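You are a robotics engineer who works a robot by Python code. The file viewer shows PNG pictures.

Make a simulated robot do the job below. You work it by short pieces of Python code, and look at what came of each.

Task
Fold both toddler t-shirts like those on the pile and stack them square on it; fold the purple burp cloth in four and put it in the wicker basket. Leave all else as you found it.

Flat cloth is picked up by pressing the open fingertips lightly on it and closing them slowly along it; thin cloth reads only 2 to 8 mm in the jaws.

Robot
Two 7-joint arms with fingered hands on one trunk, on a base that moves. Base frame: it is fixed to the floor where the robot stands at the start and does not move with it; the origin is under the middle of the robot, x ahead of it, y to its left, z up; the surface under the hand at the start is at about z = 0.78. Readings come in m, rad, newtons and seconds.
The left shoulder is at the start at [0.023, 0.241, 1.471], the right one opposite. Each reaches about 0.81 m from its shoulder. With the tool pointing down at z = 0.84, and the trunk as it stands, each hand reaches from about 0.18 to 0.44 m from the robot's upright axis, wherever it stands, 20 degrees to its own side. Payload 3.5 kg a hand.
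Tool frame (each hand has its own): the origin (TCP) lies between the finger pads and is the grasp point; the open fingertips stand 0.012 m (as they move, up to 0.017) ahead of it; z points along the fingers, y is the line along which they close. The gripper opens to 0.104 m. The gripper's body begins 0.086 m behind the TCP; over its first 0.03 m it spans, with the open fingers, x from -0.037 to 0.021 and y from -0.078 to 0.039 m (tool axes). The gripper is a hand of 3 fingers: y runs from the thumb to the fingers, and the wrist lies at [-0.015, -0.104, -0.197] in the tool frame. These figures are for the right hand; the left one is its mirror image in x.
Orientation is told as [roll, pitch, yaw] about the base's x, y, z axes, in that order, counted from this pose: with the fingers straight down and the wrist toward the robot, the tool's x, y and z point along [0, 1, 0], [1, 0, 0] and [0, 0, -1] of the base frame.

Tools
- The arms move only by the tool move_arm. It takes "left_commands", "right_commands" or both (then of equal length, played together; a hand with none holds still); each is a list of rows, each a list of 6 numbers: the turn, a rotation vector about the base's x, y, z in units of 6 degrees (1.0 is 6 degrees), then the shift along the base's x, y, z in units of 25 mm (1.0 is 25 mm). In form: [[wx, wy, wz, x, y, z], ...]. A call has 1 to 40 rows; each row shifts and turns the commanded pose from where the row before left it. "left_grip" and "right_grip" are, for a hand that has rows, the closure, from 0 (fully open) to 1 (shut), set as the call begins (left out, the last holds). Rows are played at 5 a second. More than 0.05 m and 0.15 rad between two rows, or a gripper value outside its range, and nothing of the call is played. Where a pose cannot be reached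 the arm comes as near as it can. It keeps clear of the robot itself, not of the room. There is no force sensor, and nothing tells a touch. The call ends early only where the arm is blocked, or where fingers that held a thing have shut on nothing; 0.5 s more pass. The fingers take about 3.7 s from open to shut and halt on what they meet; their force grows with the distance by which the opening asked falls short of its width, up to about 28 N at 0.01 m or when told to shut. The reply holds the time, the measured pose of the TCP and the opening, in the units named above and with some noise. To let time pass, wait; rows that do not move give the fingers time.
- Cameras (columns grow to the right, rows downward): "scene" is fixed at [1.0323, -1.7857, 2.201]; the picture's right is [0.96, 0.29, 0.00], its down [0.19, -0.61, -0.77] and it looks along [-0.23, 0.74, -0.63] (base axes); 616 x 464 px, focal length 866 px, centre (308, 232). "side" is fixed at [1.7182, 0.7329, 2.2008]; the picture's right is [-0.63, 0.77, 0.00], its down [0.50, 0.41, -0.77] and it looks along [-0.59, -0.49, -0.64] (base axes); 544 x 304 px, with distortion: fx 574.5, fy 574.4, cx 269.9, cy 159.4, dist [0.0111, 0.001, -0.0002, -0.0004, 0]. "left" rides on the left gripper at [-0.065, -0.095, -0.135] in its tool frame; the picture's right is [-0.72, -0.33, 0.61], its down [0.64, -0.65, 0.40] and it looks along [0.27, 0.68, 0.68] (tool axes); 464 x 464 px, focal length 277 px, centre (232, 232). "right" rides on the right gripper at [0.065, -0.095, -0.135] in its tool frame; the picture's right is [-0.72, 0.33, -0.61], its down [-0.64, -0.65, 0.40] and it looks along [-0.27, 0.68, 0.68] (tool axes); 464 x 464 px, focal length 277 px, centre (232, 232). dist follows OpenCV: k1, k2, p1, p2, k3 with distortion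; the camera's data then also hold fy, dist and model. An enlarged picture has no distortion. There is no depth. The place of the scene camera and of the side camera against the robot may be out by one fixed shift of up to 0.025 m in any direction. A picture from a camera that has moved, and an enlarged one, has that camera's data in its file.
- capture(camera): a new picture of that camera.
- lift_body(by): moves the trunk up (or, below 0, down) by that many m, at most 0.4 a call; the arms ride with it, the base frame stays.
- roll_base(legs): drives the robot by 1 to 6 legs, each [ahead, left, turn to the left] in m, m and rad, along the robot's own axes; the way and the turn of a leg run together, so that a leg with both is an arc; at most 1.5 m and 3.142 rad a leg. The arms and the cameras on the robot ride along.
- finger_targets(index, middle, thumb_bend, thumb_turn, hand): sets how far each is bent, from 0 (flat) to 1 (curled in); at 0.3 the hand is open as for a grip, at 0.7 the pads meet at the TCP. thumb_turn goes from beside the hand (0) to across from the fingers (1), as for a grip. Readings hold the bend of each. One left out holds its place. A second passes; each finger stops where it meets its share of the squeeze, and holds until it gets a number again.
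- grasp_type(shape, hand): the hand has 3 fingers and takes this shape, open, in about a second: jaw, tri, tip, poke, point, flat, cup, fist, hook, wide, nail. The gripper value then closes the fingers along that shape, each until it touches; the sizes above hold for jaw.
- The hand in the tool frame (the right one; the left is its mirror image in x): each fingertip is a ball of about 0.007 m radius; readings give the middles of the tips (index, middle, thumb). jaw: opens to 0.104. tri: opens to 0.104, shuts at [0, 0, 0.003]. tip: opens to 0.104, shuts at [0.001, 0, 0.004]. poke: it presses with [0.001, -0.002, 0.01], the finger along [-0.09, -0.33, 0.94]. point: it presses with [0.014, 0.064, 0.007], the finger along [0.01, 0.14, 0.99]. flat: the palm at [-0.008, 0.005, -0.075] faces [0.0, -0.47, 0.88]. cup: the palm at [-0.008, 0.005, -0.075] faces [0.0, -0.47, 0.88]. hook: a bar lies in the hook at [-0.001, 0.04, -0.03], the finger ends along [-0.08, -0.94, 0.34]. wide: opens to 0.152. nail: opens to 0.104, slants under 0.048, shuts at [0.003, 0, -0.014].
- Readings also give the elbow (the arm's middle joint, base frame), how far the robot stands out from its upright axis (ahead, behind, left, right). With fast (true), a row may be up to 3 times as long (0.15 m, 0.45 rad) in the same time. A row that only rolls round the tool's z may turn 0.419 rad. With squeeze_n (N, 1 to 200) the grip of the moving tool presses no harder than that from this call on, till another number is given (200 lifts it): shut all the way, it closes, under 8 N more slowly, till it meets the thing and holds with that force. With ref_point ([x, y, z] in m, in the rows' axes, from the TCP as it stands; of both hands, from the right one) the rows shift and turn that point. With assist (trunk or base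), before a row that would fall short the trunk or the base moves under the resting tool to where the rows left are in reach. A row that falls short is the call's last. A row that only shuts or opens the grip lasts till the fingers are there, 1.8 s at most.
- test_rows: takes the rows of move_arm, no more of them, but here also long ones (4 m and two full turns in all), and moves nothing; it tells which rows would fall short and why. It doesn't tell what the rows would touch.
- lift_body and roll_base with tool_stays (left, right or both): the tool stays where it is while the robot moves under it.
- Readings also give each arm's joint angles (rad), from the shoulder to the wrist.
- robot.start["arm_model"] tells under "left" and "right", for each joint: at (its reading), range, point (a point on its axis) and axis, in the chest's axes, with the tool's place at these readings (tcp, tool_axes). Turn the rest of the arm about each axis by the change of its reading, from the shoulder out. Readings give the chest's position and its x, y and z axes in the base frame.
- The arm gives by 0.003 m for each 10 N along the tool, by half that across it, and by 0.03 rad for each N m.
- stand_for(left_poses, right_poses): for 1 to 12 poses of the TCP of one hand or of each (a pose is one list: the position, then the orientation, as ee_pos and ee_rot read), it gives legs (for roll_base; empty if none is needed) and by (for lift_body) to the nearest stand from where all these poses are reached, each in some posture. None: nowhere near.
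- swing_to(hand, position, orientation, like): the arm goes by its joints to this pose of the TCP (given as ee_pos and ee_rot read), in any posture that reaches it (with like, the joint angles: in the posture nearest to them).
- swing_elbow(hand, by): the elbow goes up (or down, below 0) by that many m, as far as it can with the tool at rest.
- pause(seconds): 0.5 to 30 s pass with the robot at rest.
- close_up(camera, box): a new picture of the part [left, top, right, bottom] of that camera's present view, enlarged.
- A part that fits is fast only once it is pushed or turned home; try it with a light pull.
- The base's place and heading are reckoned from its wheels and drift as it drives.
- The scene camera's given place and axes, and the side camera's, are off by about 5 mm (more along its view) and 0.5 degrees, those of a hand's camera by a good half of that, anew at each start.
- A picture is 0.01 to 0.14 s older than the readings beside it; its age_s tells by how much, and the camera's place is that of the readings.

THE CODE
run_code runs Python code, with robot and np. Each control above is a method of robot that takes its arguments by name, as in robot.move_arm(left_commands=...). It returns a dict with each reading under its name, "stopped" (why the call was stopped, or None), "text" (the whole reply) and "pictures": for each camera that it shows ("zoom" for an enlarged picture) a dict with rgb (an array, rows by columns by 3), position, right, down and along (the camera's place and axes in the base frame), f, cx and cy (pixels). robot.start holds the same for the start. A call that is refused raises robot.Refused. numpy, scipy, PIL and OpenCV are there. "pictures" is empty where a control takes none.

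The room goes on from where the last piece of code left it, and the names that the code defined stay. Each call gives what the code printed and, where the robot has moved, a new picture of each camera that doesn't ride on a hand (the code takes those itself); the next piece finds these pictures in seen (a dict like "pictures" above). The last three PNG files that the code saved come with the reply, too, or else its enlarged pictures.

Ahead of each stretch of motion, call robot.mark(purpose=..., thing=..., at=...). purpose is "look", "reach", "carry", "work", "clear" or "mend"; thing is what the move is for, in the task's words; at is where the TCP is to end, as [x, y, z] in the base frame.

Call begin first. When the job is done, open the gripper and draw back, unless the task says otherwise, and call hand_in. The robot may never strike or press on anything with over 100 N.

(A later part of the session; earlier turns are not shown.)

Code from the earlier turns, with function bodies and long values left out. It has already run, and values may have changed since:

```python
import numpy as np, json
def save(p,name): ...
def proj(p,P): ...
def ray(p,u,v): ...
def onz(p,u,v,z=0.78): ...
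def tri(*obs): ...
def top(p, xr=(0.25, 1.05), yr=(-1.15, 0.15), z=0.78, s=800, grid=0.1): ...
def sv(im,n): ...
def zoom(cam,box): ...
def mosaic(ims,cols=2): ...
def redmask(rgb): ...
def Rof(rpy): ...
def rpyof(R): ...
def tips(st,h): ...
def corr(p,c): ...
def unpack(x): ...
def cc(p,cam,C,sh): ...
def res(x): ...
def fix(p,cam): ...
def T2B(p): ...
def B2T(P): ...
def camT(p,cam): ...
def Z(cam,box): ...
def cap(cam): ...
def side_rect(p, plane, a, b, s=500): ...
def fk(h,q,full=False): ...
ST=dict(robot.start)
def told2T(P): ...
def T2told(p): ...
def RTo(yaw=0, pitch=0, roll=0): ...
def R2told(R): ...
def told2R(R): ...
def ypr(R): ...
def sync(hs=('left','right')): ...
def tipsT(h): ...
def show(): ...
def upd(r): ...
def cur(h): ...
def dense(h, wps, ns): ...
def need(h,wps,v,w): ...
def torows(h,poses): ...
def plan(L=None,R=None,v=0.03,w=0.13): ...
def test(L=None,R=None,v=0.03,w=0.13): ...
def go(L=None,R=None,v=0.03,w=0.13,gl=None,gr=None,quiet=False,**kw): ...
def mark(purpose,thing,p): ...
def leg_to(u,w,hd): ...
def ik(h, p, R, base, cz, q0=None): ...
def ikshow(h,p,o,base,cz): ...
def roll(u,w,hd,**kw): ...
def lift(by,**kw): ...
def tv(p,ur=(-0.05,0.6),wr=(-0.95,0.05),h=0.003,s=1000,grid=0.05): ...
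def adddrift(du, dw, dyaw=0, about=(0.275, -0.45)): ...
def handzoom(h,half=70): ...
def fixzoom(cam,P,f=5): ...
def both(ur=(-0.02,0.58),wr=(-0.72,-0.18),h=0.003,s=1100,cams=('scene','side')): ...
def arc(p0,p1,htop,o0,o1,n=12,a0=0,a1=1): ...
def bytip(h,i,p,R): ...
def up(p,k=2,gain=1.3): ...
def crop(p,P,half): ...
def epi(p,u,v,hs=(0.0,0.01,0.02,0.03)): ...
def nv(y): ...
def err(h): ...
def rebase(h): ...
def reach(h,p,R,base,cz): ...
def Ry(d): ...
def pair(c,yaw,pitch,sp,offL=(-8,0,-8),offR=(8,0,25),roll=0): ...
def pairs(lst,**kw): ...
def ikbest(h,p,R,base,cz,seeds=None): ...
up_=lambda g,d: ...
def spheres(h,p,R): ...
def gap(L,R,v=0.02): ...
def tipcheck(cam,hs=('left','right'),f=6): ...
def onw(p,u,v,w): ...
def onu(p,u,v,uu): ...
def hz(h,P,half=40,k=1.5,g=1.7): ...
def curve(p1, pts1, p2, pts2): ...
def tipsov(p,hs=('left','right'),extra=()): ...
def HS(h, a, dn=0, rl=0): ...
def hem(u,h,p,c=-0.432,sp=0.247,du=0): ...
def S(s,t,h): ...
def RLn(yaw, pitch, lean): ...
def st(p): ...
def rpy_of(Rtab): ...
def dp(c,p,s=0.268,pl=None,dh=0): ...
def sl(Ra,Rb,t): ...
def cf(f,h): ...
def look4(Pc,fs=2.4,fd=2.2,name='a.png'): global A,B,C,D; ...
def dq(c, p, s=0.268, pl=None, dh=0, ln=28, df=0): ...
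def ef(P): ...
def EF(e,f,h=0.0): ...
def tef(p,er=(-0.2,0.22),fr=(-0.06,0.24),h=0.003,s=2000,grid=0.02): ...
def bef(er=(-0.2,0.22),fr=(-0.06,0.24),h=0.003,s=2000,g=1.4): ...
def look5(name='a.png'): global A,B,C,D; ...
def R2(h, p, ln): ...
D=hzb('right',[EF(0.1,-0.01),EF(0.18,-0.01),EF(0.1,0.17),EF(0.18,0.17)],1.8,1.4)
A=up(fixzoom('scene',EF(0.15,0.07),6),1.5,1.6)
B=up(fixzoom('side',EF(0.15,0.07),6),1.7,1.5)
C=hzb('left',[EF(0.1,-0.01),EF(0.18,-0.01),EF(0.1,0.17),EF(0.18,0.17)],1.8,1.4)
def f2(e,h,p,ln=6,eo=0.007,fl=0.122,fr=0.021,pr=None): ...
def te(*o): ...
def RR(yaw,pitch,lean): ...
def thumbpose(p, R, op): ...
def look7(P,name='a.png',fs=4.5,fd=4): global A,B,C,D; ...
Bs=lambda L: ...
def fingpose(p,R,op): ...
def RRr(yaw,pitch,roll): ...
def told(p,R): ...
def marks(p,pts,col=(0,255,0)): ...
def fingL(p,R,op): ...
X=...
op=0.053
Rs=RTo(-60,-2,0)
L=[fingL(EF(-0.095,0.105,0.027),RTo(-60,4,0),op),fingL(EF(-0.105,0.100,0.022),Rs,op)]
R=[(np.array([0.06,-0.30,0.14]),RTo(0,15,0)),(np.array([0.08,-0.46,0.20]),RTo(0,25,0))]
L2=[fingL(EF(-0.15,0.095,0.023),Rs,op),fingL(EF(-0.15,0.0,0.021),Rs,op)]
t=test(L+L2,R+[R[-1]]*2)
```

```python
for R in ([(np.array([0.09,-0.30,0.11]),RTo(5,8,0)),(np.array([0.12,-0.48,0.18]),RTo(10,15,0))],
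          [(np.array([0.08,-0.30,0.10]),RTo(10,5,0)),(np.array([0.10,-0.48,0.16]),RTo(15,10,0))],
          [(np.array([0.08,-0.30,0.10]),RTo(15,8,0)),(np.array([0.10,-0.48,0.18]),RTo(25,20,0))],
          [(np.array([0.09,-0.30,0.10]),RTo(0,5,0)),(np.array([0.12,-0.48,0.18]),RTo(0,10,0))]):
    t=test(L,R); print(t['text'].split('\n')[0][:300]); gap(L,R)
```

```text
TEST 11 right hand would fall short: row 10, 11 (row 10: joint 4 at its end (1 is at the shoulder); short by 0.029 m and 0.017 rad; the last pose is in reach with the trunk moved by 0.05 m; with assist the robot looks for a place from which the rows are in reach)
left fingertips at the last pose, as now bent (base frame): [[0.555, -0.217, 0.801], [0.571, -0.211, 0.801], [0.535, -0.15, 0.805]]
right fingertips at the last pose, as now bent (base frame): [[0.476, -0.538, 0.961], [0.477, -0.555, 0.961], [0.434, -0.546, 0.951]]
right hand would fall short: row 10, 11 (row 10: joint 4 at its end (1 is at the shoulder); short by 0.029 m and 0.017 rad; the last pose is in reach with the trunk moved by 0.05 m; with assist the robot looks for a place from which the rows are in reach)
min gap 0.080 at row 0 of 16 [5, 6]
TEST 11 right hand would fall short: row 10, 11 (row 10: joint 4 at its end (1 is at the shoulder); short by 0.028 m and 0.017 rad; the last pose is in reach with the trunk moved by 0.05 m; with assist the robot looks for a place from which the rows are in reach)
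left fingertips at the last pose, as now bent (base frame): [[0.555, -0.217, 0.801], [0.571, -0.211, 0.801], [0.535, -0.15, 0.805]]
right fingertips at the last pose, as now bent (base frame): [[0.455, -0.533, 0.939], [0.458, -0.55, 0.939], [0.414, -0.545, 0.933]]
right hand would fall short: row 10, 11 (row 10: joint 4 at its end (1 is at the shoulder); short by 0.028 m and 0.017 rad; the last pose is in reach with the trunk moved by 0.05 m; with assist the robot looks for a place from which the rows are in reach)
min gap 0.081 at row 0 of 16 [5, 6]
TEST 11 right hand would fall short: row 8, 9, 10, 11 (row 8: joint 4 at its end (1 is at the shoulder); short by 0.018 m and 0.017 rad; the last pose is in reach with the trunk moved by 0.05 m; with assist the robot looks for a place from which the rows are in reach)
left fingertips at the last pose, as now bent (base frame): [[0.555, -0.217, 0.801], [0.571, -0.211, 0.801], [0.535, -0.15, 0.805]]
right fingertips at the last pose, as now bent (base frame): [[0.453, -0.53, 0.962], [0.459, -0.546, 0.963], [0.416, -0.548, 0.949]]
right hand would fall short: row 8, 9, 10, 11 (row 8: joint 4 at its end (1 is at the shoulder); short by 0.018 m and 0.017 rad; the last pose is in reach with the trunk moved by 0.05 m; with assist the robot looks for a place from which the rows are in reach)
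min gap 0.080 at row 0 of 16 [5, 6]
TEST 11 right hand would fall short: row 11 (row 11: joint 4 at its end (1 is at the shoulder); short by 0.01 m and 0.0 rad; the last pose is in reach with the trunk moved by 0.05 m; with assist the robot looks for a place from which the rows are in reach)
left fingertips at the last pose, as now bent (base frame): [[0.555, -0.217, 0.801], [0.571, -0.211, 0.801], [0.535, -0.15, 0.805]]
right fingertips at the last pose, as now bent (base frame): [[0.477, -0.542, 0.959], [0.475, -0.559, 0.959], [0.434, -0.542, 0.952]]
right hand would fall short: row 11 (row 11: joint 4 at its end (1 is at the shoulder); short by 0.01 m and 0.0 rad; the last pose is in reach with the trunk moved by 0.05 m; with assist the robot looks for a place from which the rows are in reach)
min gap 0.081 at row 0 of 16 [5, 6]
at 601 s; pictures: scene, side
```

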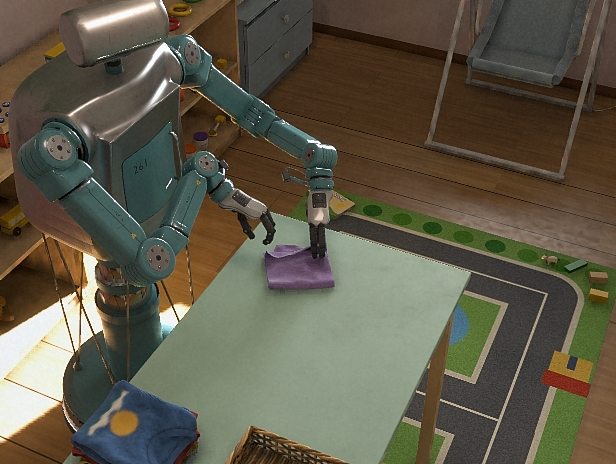

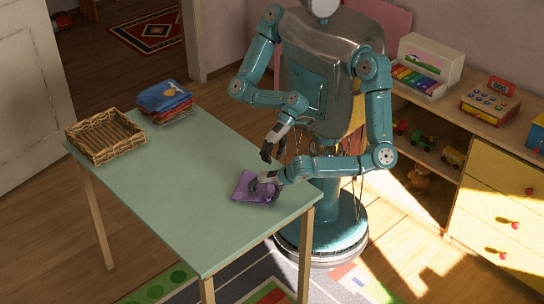

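```python
R=[(np.array([0.09,-0.30,0.10]),RTo(5,6,0)),(np.array([0.13,-0.44,0.13]),RTo(10,10,0))]
t=test(L,R); print(t['text'].split('\n')[0][:300]); gap(L,R)
if 'every row' in t['text']:
    mark('mend','purple burp cloth',L2[0][0])
    go(L,R,v=0.03,quiet=True)
    go([fingL(EF(-0.15,0.095,0.023),Rs,op)],None,v=0.008)
    look7(EF(-0.10,0.06,0.01),fs=6,fd=6)
```

```text
TEST 9 every row is in reach
left fingertips at the last pose, as now bent (base frame): [[0.555, -0.216, 0.801], [0.571, -0.211, 0.801], [0.535, -0.15, 0.804]]
right fingertips at the last pose, as now bent (base frame): [[0.491, -0.5, 0.909], [0.492, -0.517, 0.909], [0.449, -0.507, 0.902]]
every row is in reach
min gap 0.080 at row 0 of 14 [5, 6]
NOTE ["left joints allow a turn about the tool's z of: [2.793, -2.269]", "right joints allow a turn about the tool's z of: [0.698, -4.363]"]
NOTE ["left joints allow a turn about the tool's z of: [2.967, -2.269]"]
t 604.9 stopped None base [-0.313 -0.277] 0.4 chest z 1.1991
  left [ 0.1333 -0.0752  0.0284] [-60.1  -1.8   0.2] err mm [ 0.4 -0.2  0.2] w 0.0531 tips h [23.5 22.6 26.4] bend [0.49, 0.49, 0.51, 1.0] q [ 0.47  0.74 -0.55  1.87  1.08 -1.17 -0.48]
  right [ 0.1298 -0.4402  0.1305] [9.9 9.6 0.2] err mm [-0.2 -0.2  0.5] w 0.0277 tips h [130.  131.  123.9] bend [0.59, 0.59, 0.6, 1.0] q [ 0.91  0.94 -1.17  2.4   0.32 -1.38  1.18]
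[-0.1834  0.0954  0.0282] [ 0.1139 -0.1163  0.13  ] (696, 924, 3) (742, 742, 3)
at 605 s; pictures: scene, side, a.png
```

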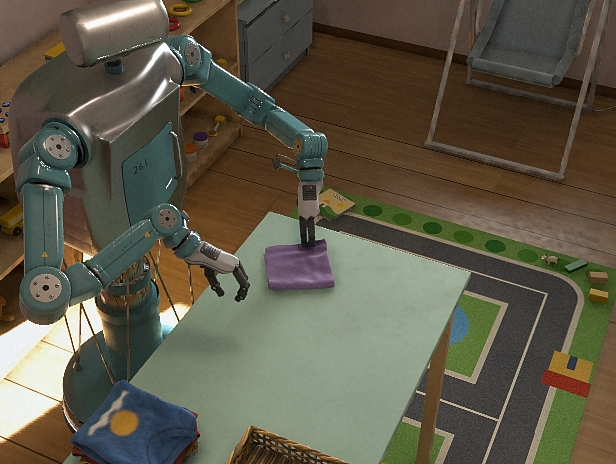

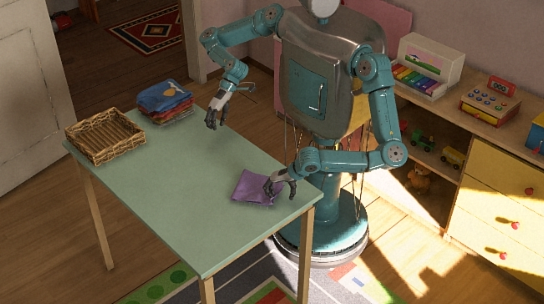

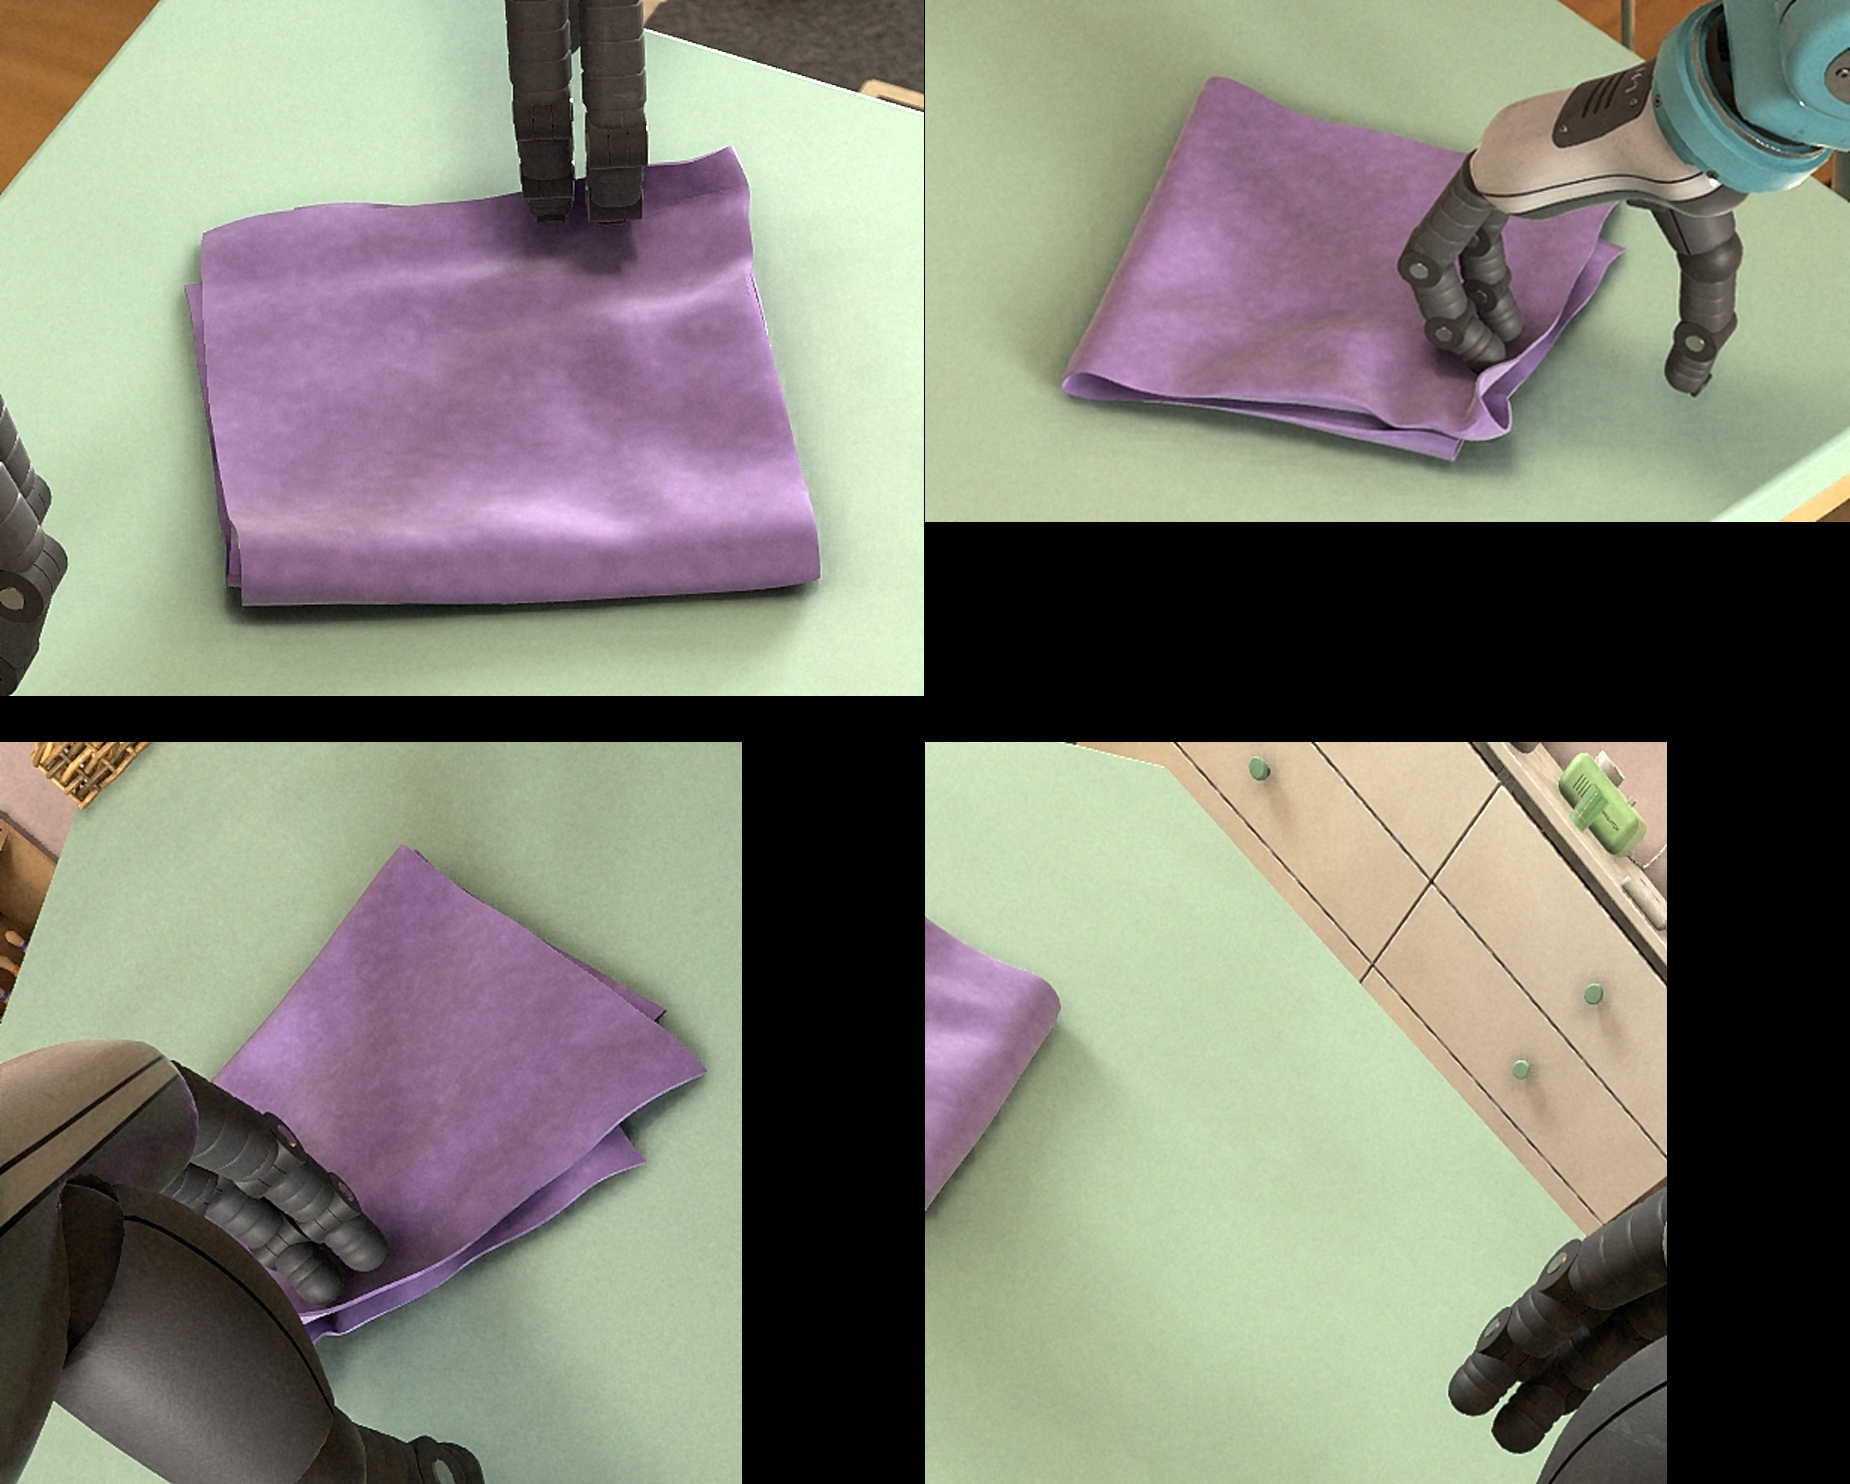

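```python
go([fingL(EF(-0.168,0.112,0.021),Rs,op),fingL(EF(-0.182,0.118,0.019),Rs,op)],None,v=0.008)
look7(EF(-0.11,0.07,0.01),fs=6,fd=6)
```

```text
NOTE ["left joints allow a turn about the tool's z of: [2.793, -2.443]"]
t 606.5 stopped None base [-0.313 -0.277] 0.4 chest z 1.1991
  left [ 0.1333 -0.0353  0.0241] [-60.1  -1.9   0.2] err mm [-0.2  0.3 -0.1] w 0.0532 tips h [19.1 18.3 22.2] bend [0.49, 0.49, 0.51, 1.0] q [ 0.43  0.82 -0.5   1.82  1.18 -1.14 -0.59]
  right [ 0.1298 -0.4402  0.1305] [9.9 9.6 0.2] err mm [-0.2 -0.2  0.5] w 0.0277 tips h [130.  131.  123.9] bend [0.59, 0.59, 0.6, 1.0] q [ 0.91  0.94 -1.17  2.4   0.32 -1.38  1.18]
[-0.2154  0.1184  0.0242] [ 0.1139 -0.1163  0.13  ] (696, 924, 3) (742, 742, 3)
at 607 s; pictures: scene, side, a.png
```

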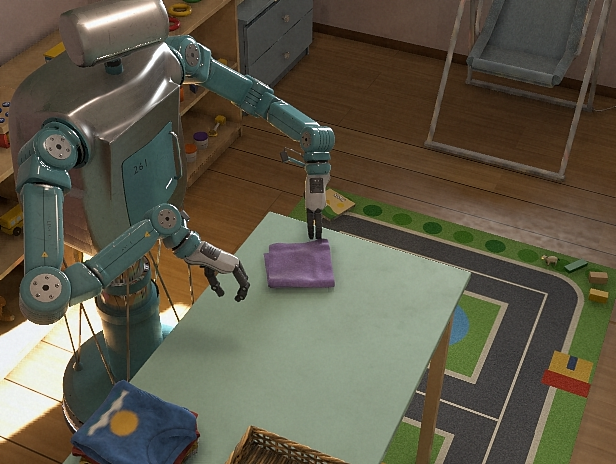

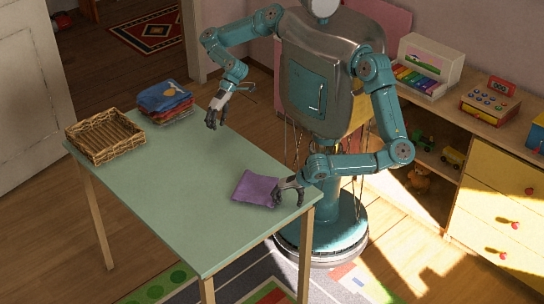

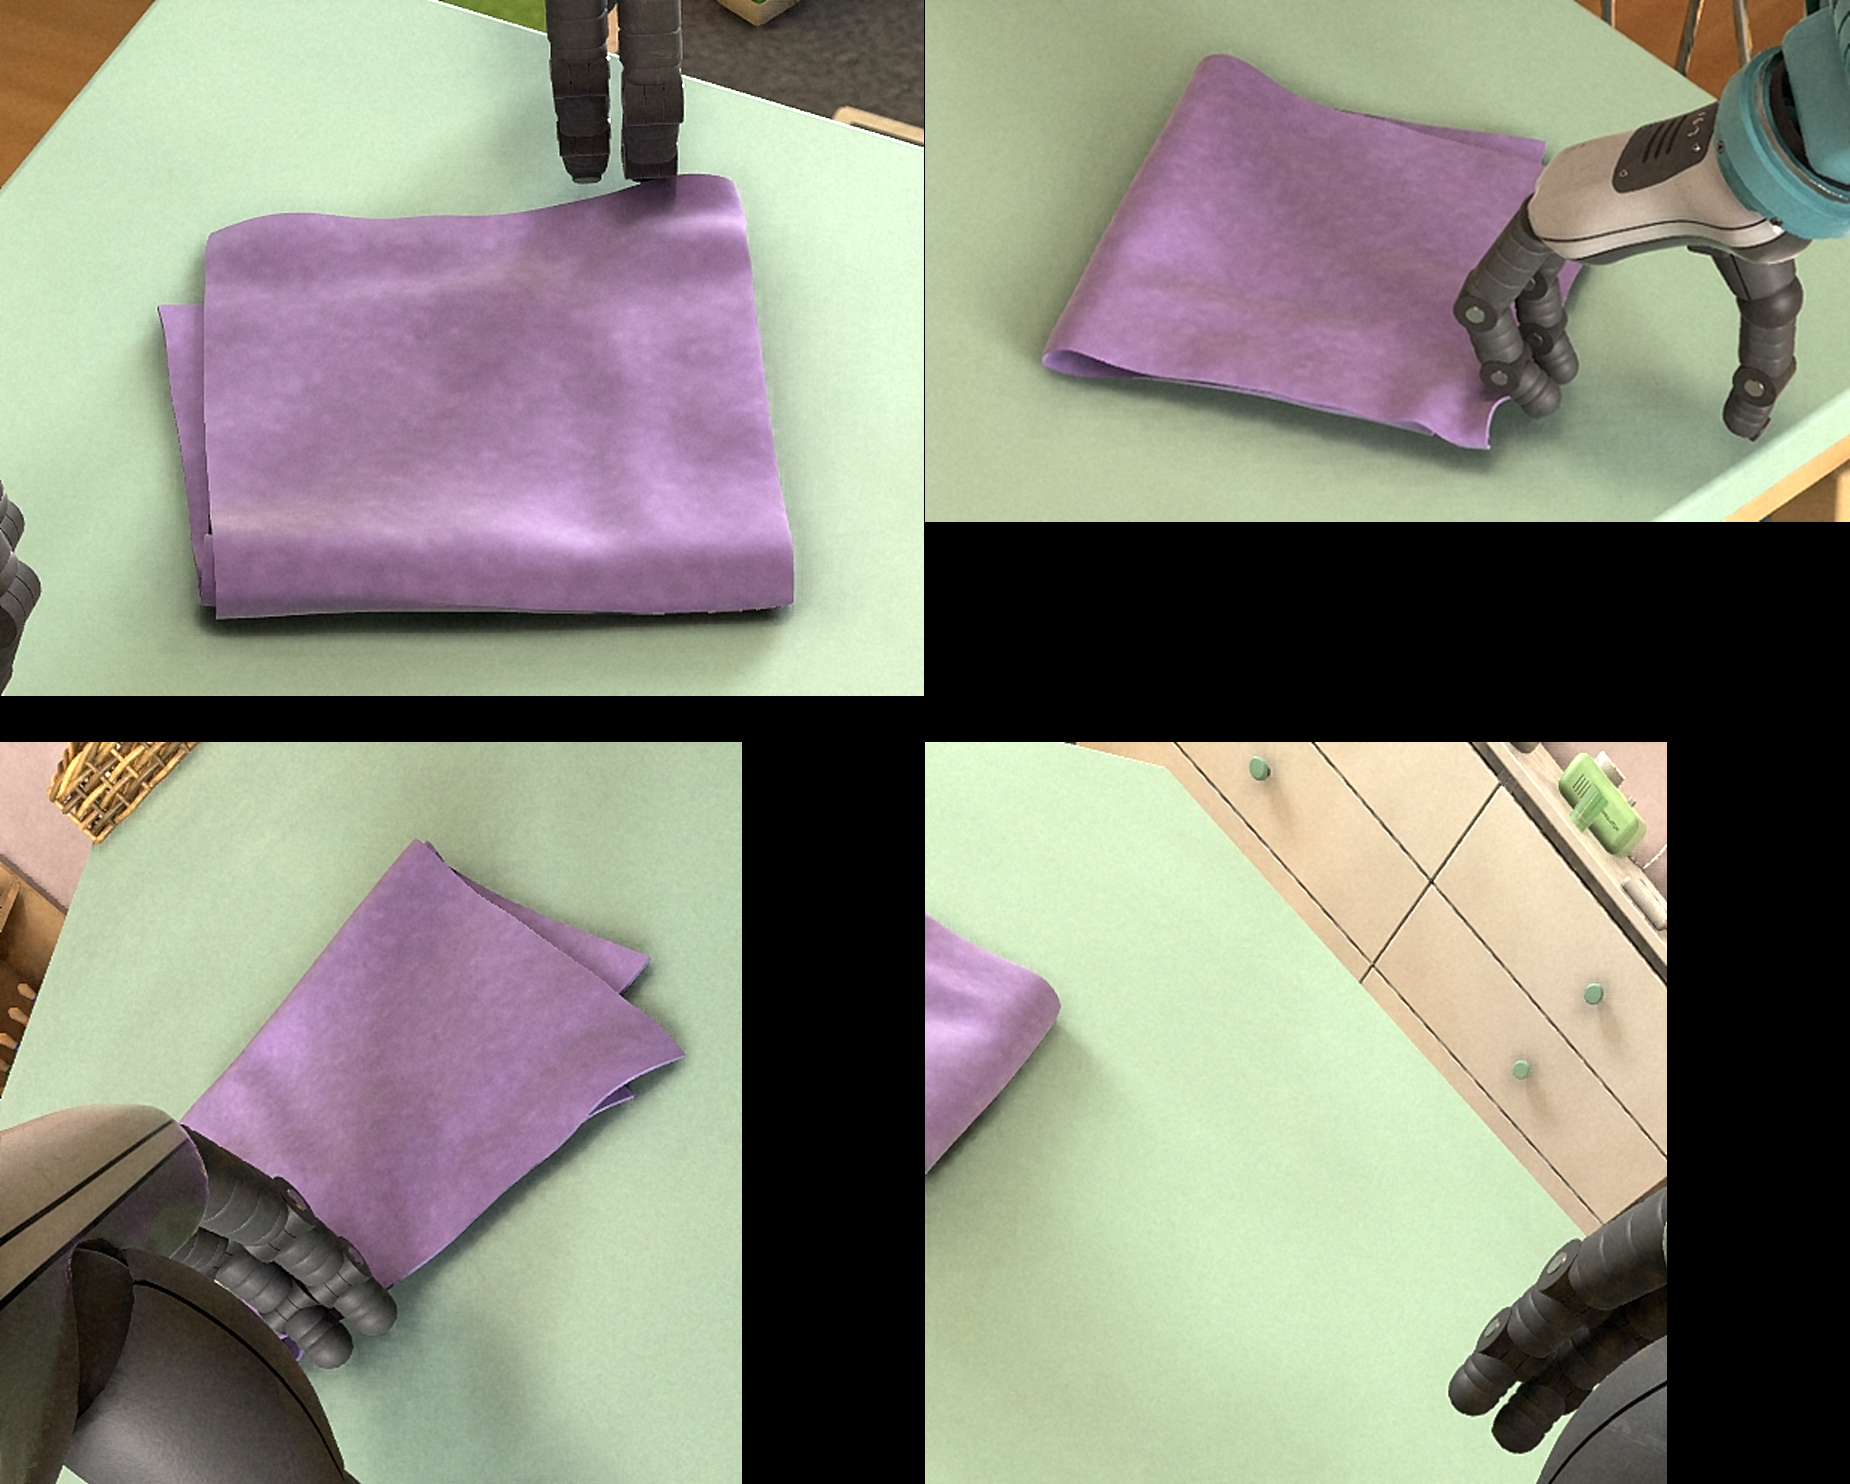

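```python
bef((-0.22,0.04),(-0.06,0.18),0.008,3500)
for nm,pp in [('fold L top',((A,217,617),(C,416,840-742))),('base corner',((A,160,306),(C,650,957-742))),('top corner',((A,209,236),(C,685,1054-742)))]:
    print(nm, te(*pp))
```

```text
fold L top (array([-0.011 , -0.0175,  0.0155]), np.float64(0.0039))
base corner (array([-0.1507, -0.0142,  0.0061]), np.float64(0.0043))
top corner (array([-0.1825,  0.0039,  0.0025]), np.float64(0.0045))
at 607 s; pictures: 1391_zoom.png, 1392_zoom.png
```

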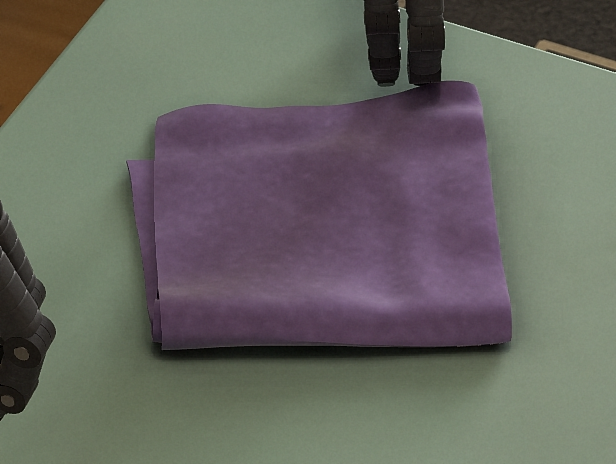

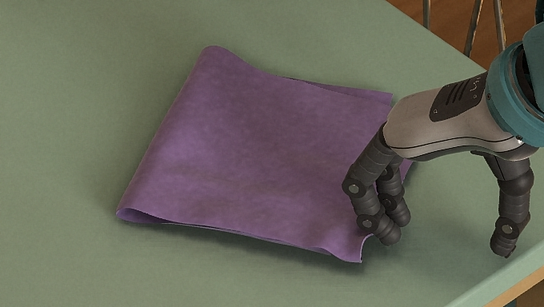

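```python
im=bef((-0.22,0.04),(-0.06,0.18),0.008,3400); print(im.shape); sv(im,'b.png')
for nm,pp in [('fold L top',((A,217,617),(B,1220-925,55))),('base corner',((A,160,306),(B,1545-925,141))),('top fold1 corner',((A,742,190),(B,1487-925,448))),('fold2/fold1',((A,794,600),(B,1043-925,360)))]:
    print(nm, te(*pp))
```

```text
(816, 1768, 3)
fold L top (array([-0.0206, -0.0169,  0.012 ]), np.float64(0.0063))
base corner (array([-0.1487, -0.0103,  0.0059]), np.float64(0.0))
top fold1 corner (array([-0.162 ,  0.1581,  0.0142]), np.float64(0.0005))
fold2/fold1 (array([-1.000e-04,  1.407e-01,  6.600e-03]), np.float64(0.0003))
at 607 s; pictures: b.png
```

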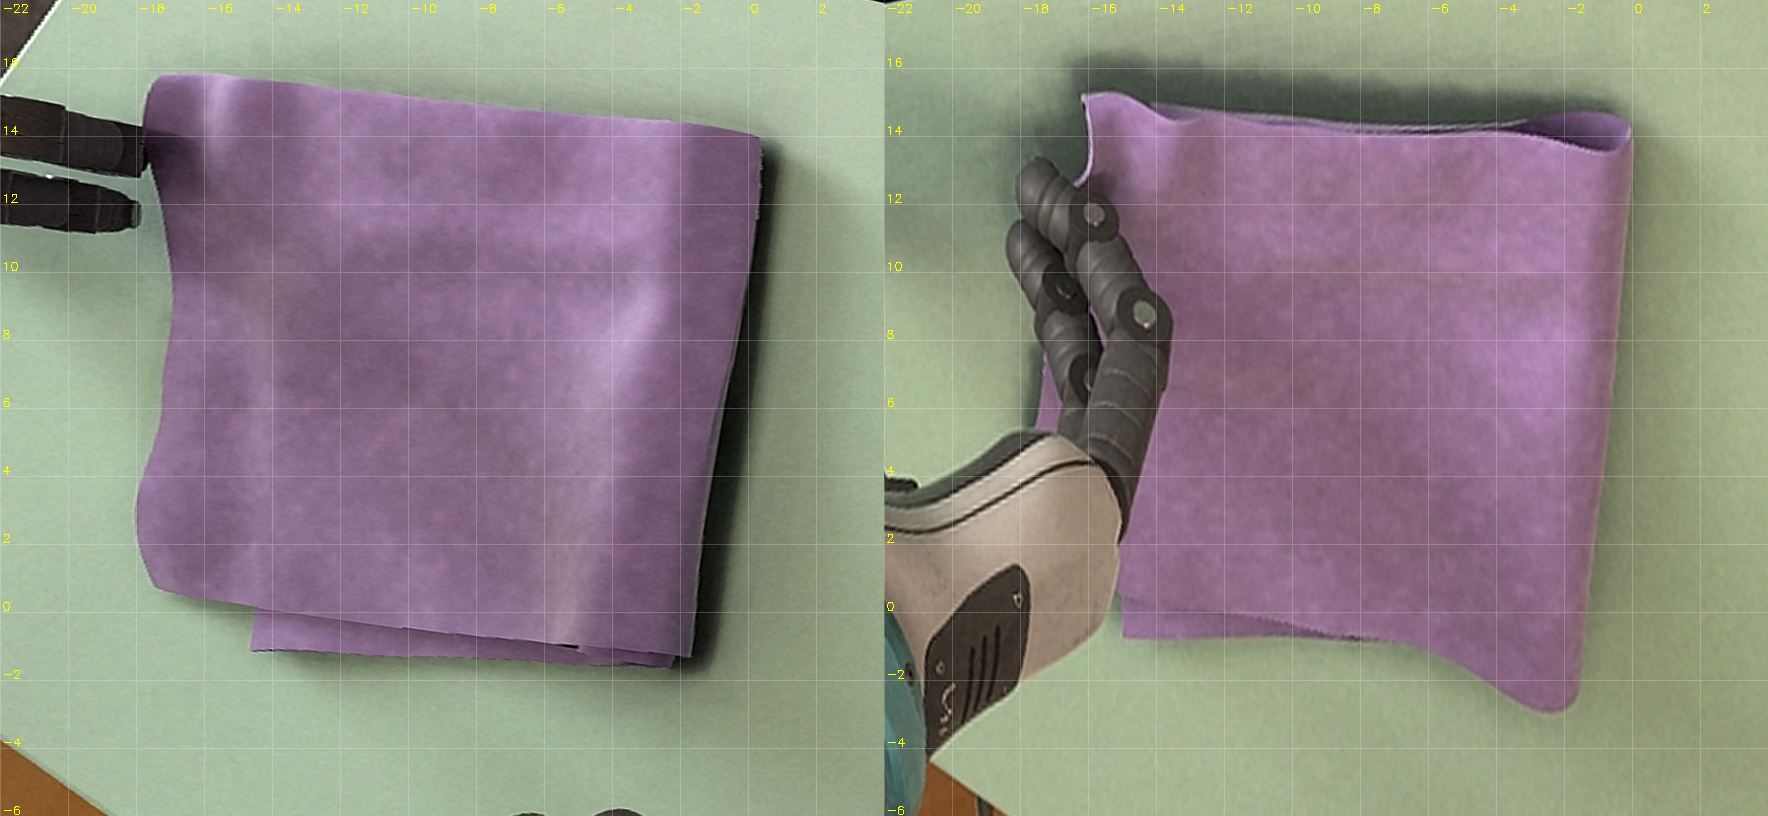

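```python
Rg=RTo(-60.4,-2.5,0)
N=nv(-60.4)
Pm=EF(-0.0075,0.060,0.0)
Pg=Pm-0.0175*N
print(Pg, ef(Pg))
def at(p,h): 
    q=np.array(p,float).copy(); q[2]=h; return q
p0=cur('left')[0]
L=[(at(p0+0.005*N,0.05),Rg),(at(Pg-0.05*N,0.062),Rg),(at(Pg,0.05),Rg),(at(Pg,0.036),Rg)]
pr,Rr=cur('right'); pe=np.array([0.20,-0.52,0.21]); Re=RTo(55,15,0)
R=[(pr+(pe-pr)*s,sl(Rr,Re,s)) for s in (0.1,0.7,0.95,1.0)]
t=test(L,R); print(t['text'].split('\n')[0][:300]); gap(L,R)
if 'every row' in t['text']:
    mark('reach','purple burp cloth',at(Pg,0.015))
    go(L,R,v=[0.02,0.03,0.025,0.012])
    look7(at(Pg,0.015),fs=6,fd=6)
    print([np.round(ef(x),4) for x in tipsT('left')], ST['right_elbow'])
```

```text
[ 0.19620332 -0.22422561  0.        ] [-0.0249  0.0616  0.    ]
TEST 9 every row is in reach
left fingertips at the last pose, as now bent (base frame): [[0.572, -0.335, 0.81], [0.588, -0.33, 0.81], [0.552, -0.269, 0.814]]
right fingertips at the last pose, as now bent (base frame): [[0.538, -0.576, 0.991], [0.551, -0.587, 0.991], [0.514, -0.61, 0.981]]
every row is in reach
min gap 0.229 at row 12 of 14 [5, 6]
NOTE ["left joints allow a turn about the tool's z of: [1.396, -1.92]", "right joints allow a turn about the tool's z of: [2.967, -2.793]"]
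t 609.3 stopped None base [-0.313 -0.277] 0.4 chest z 1.1982
  left [ 0.1958 -0.2245  0.0362] [-60.4  -2.5   0.1] err mm [-0.4 -0.2  0.2] w 0.0532 tips h [30.9 30.  34.3] bend [0.49, 0.49, 0.51, 1.0] q [ 0.77  0.32 -0.78  1.56  0.84 -1.24 -0.32]
  right [ 0.2005 -0.5202  0.2104] [54.9 15.1 -0.2] err mm [ 0.5 -0.2  0.4] w 0.0277 tips h [211.9 213.1 201.9] bend [0.59, 0.59, 0.6, 1.0] q [ 1.23  1.22 -1.14  1.87  1.81 -0.76 -0.51]
[-0.0249  0.0616  0.036 ] [ 0.2195 -0.1049  0.21  ] (696, 924, 3) (742, 742, 3)
[array([0.0086, 0.0517, 0.0309]), array([0.0113, 0.0694, 0.03  ]), array([-0.0614,  0.0645,  0.0343])] [0.174, -0.818, 1.148]
at 609 s; pictures: scene, side, a.png
```

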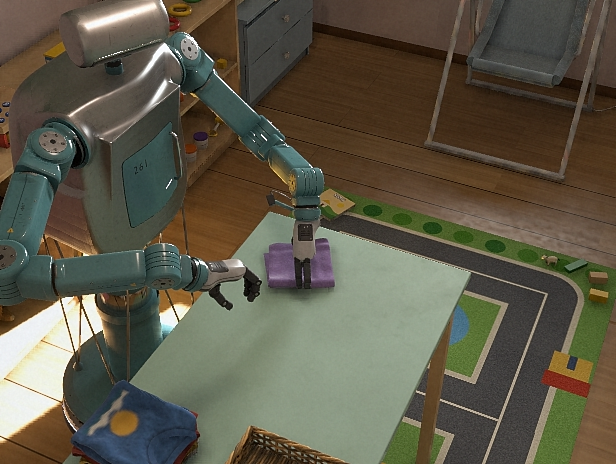

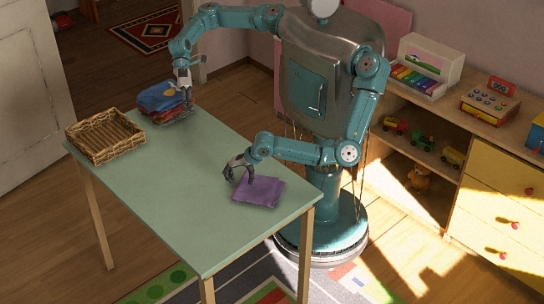

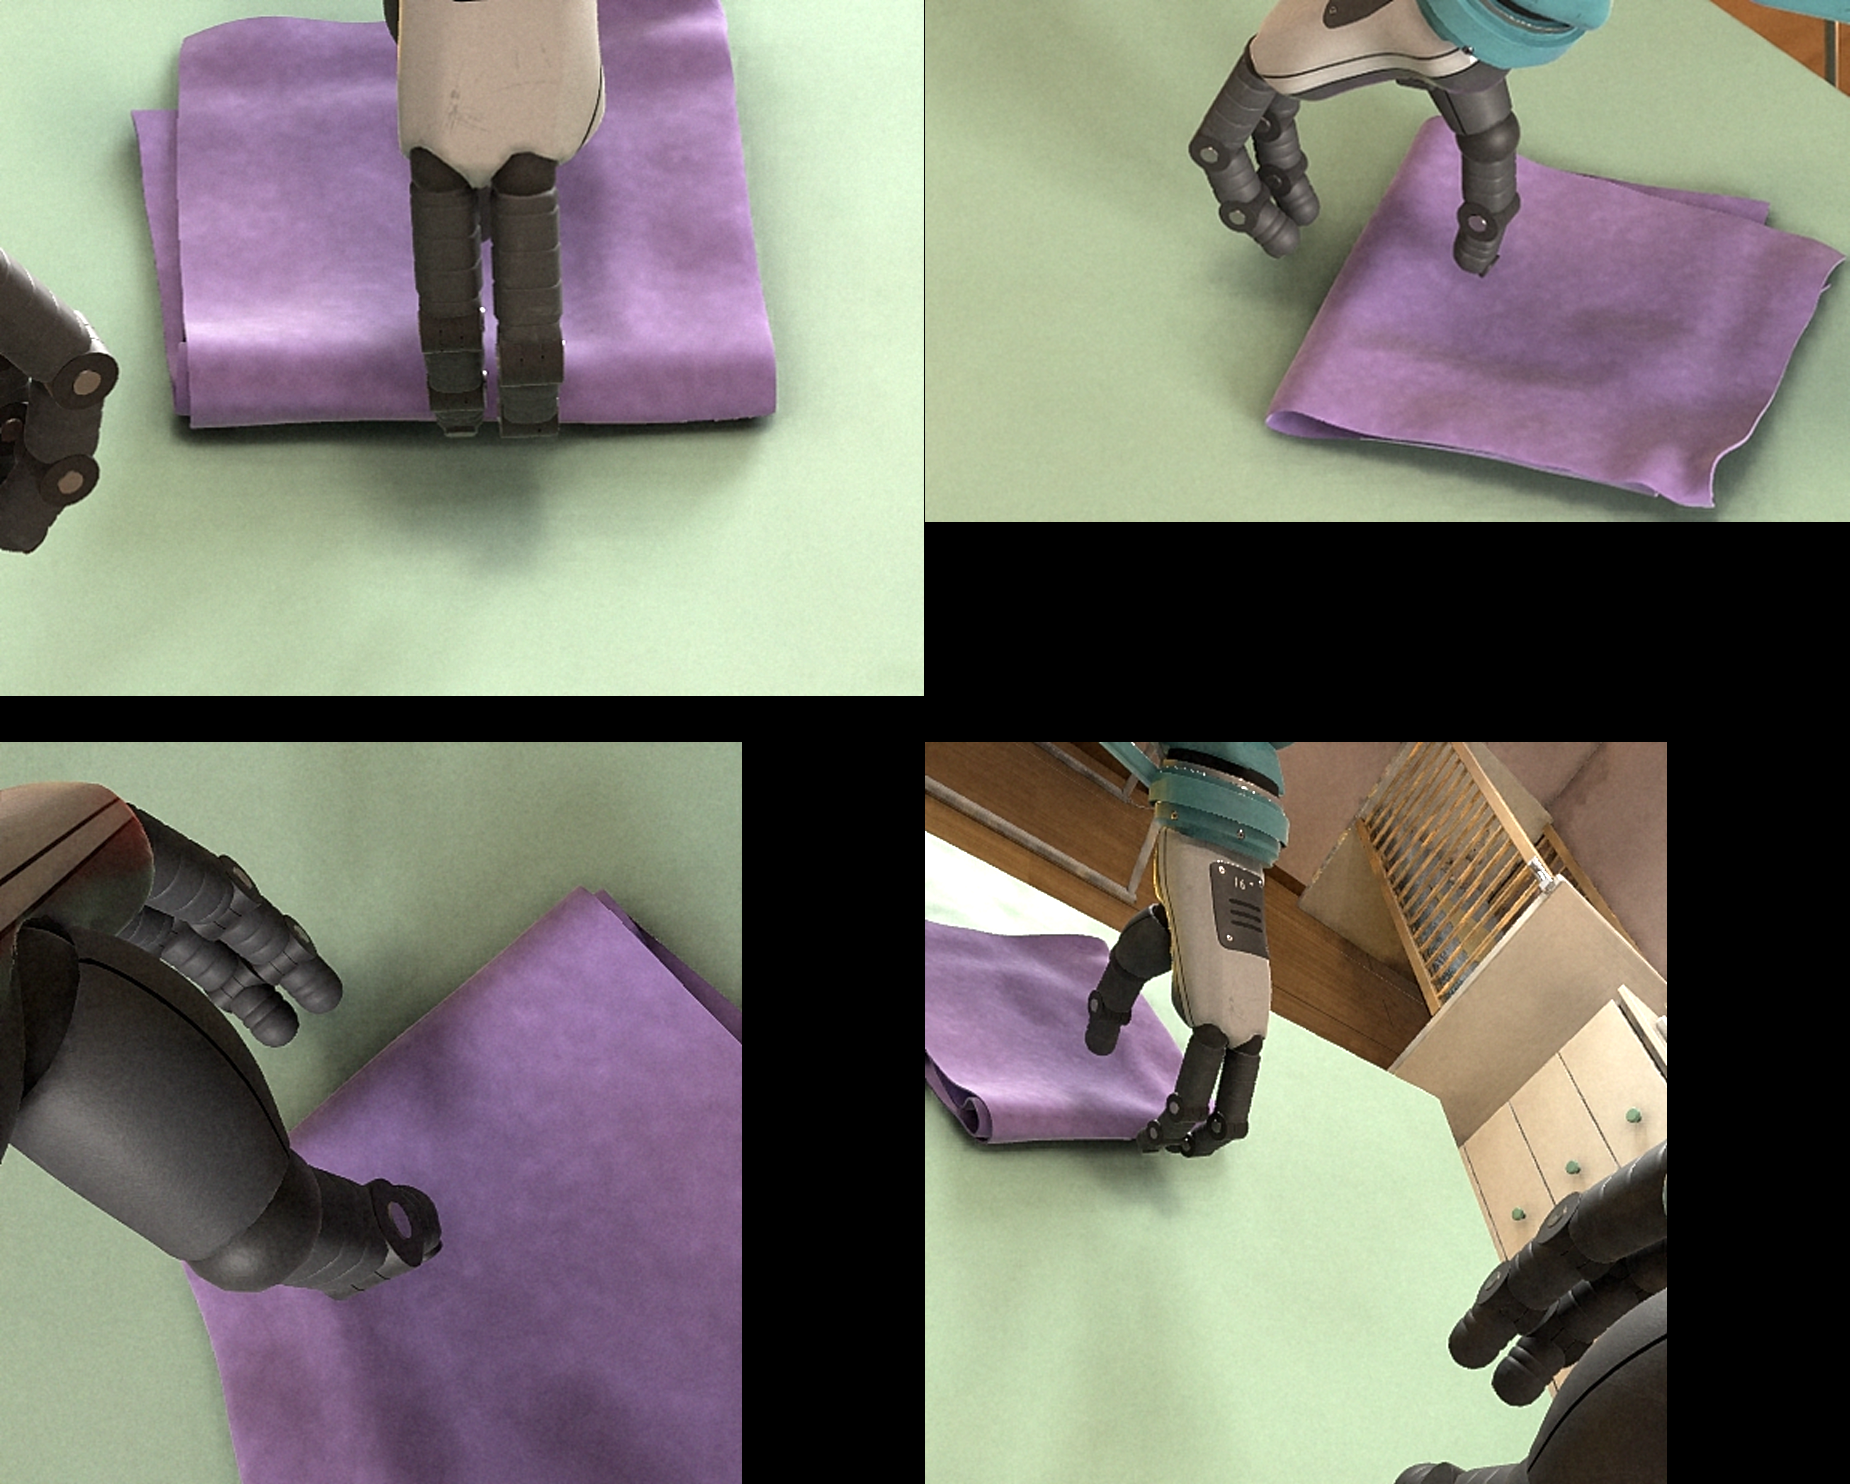

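```python
go([(at(Pg,0.0153),Rg)],None,v=0.007,quiet=True)
go([(at(Pg-0.004*N,0.0153),Rg)],None,v=0.001,gl=0.76)
look7(at(Pg-0.05*N,0.015),fs=6,fd=6)
print([np.round(ef(x),4) for x in tipsT('left')])
```

```text
NOTE ["left joints allow a turn about the tool's z of: [1.222, -1.745]"]
NOTE ["left joints allow a turn about the tool's z of: [1.222, -1.92]"]
t 612.1 stopped None base [-0.313 -0.277] 0.4 chest z 1.1982
  left [ 0.1938 -0.2205  0.0158] [-60.4  -2.5   0.1] err mm [-0.4  0.3  0.5] w 0.0134 tips h [12.1 12.1 14.6] bend [0.68, 0.66, 0.65, 1.0] q [ 0.74  0.32 -0.78  1.53  0.83 -1.19 -0.35]
  right [ 0.2004 -0.5202  0.2101] [54.8 15.1 -0.2] err mm [ 0.4 -0.2  0.1] w 0.0277 tips h [211.6 212.8 201.6] bend [0.59, 0.59, 0.6, 1.0] q [ 1.23  1.22 -1.14  1.87  1.81 -0.76 -0.51]
[-0.0289  0.062   0.0153] [ 0.2195 -0.1049  0.21  ] (696, 924, 3) (742, 742, 3)
[array([-0.0199,  0.0551,  0.0121]), array([-0.0157,  0.0714,  0.0121]), array([-0.0403,  0.0632,  0.0146])]
at 612 s; pictures: scene, side, a.png
```

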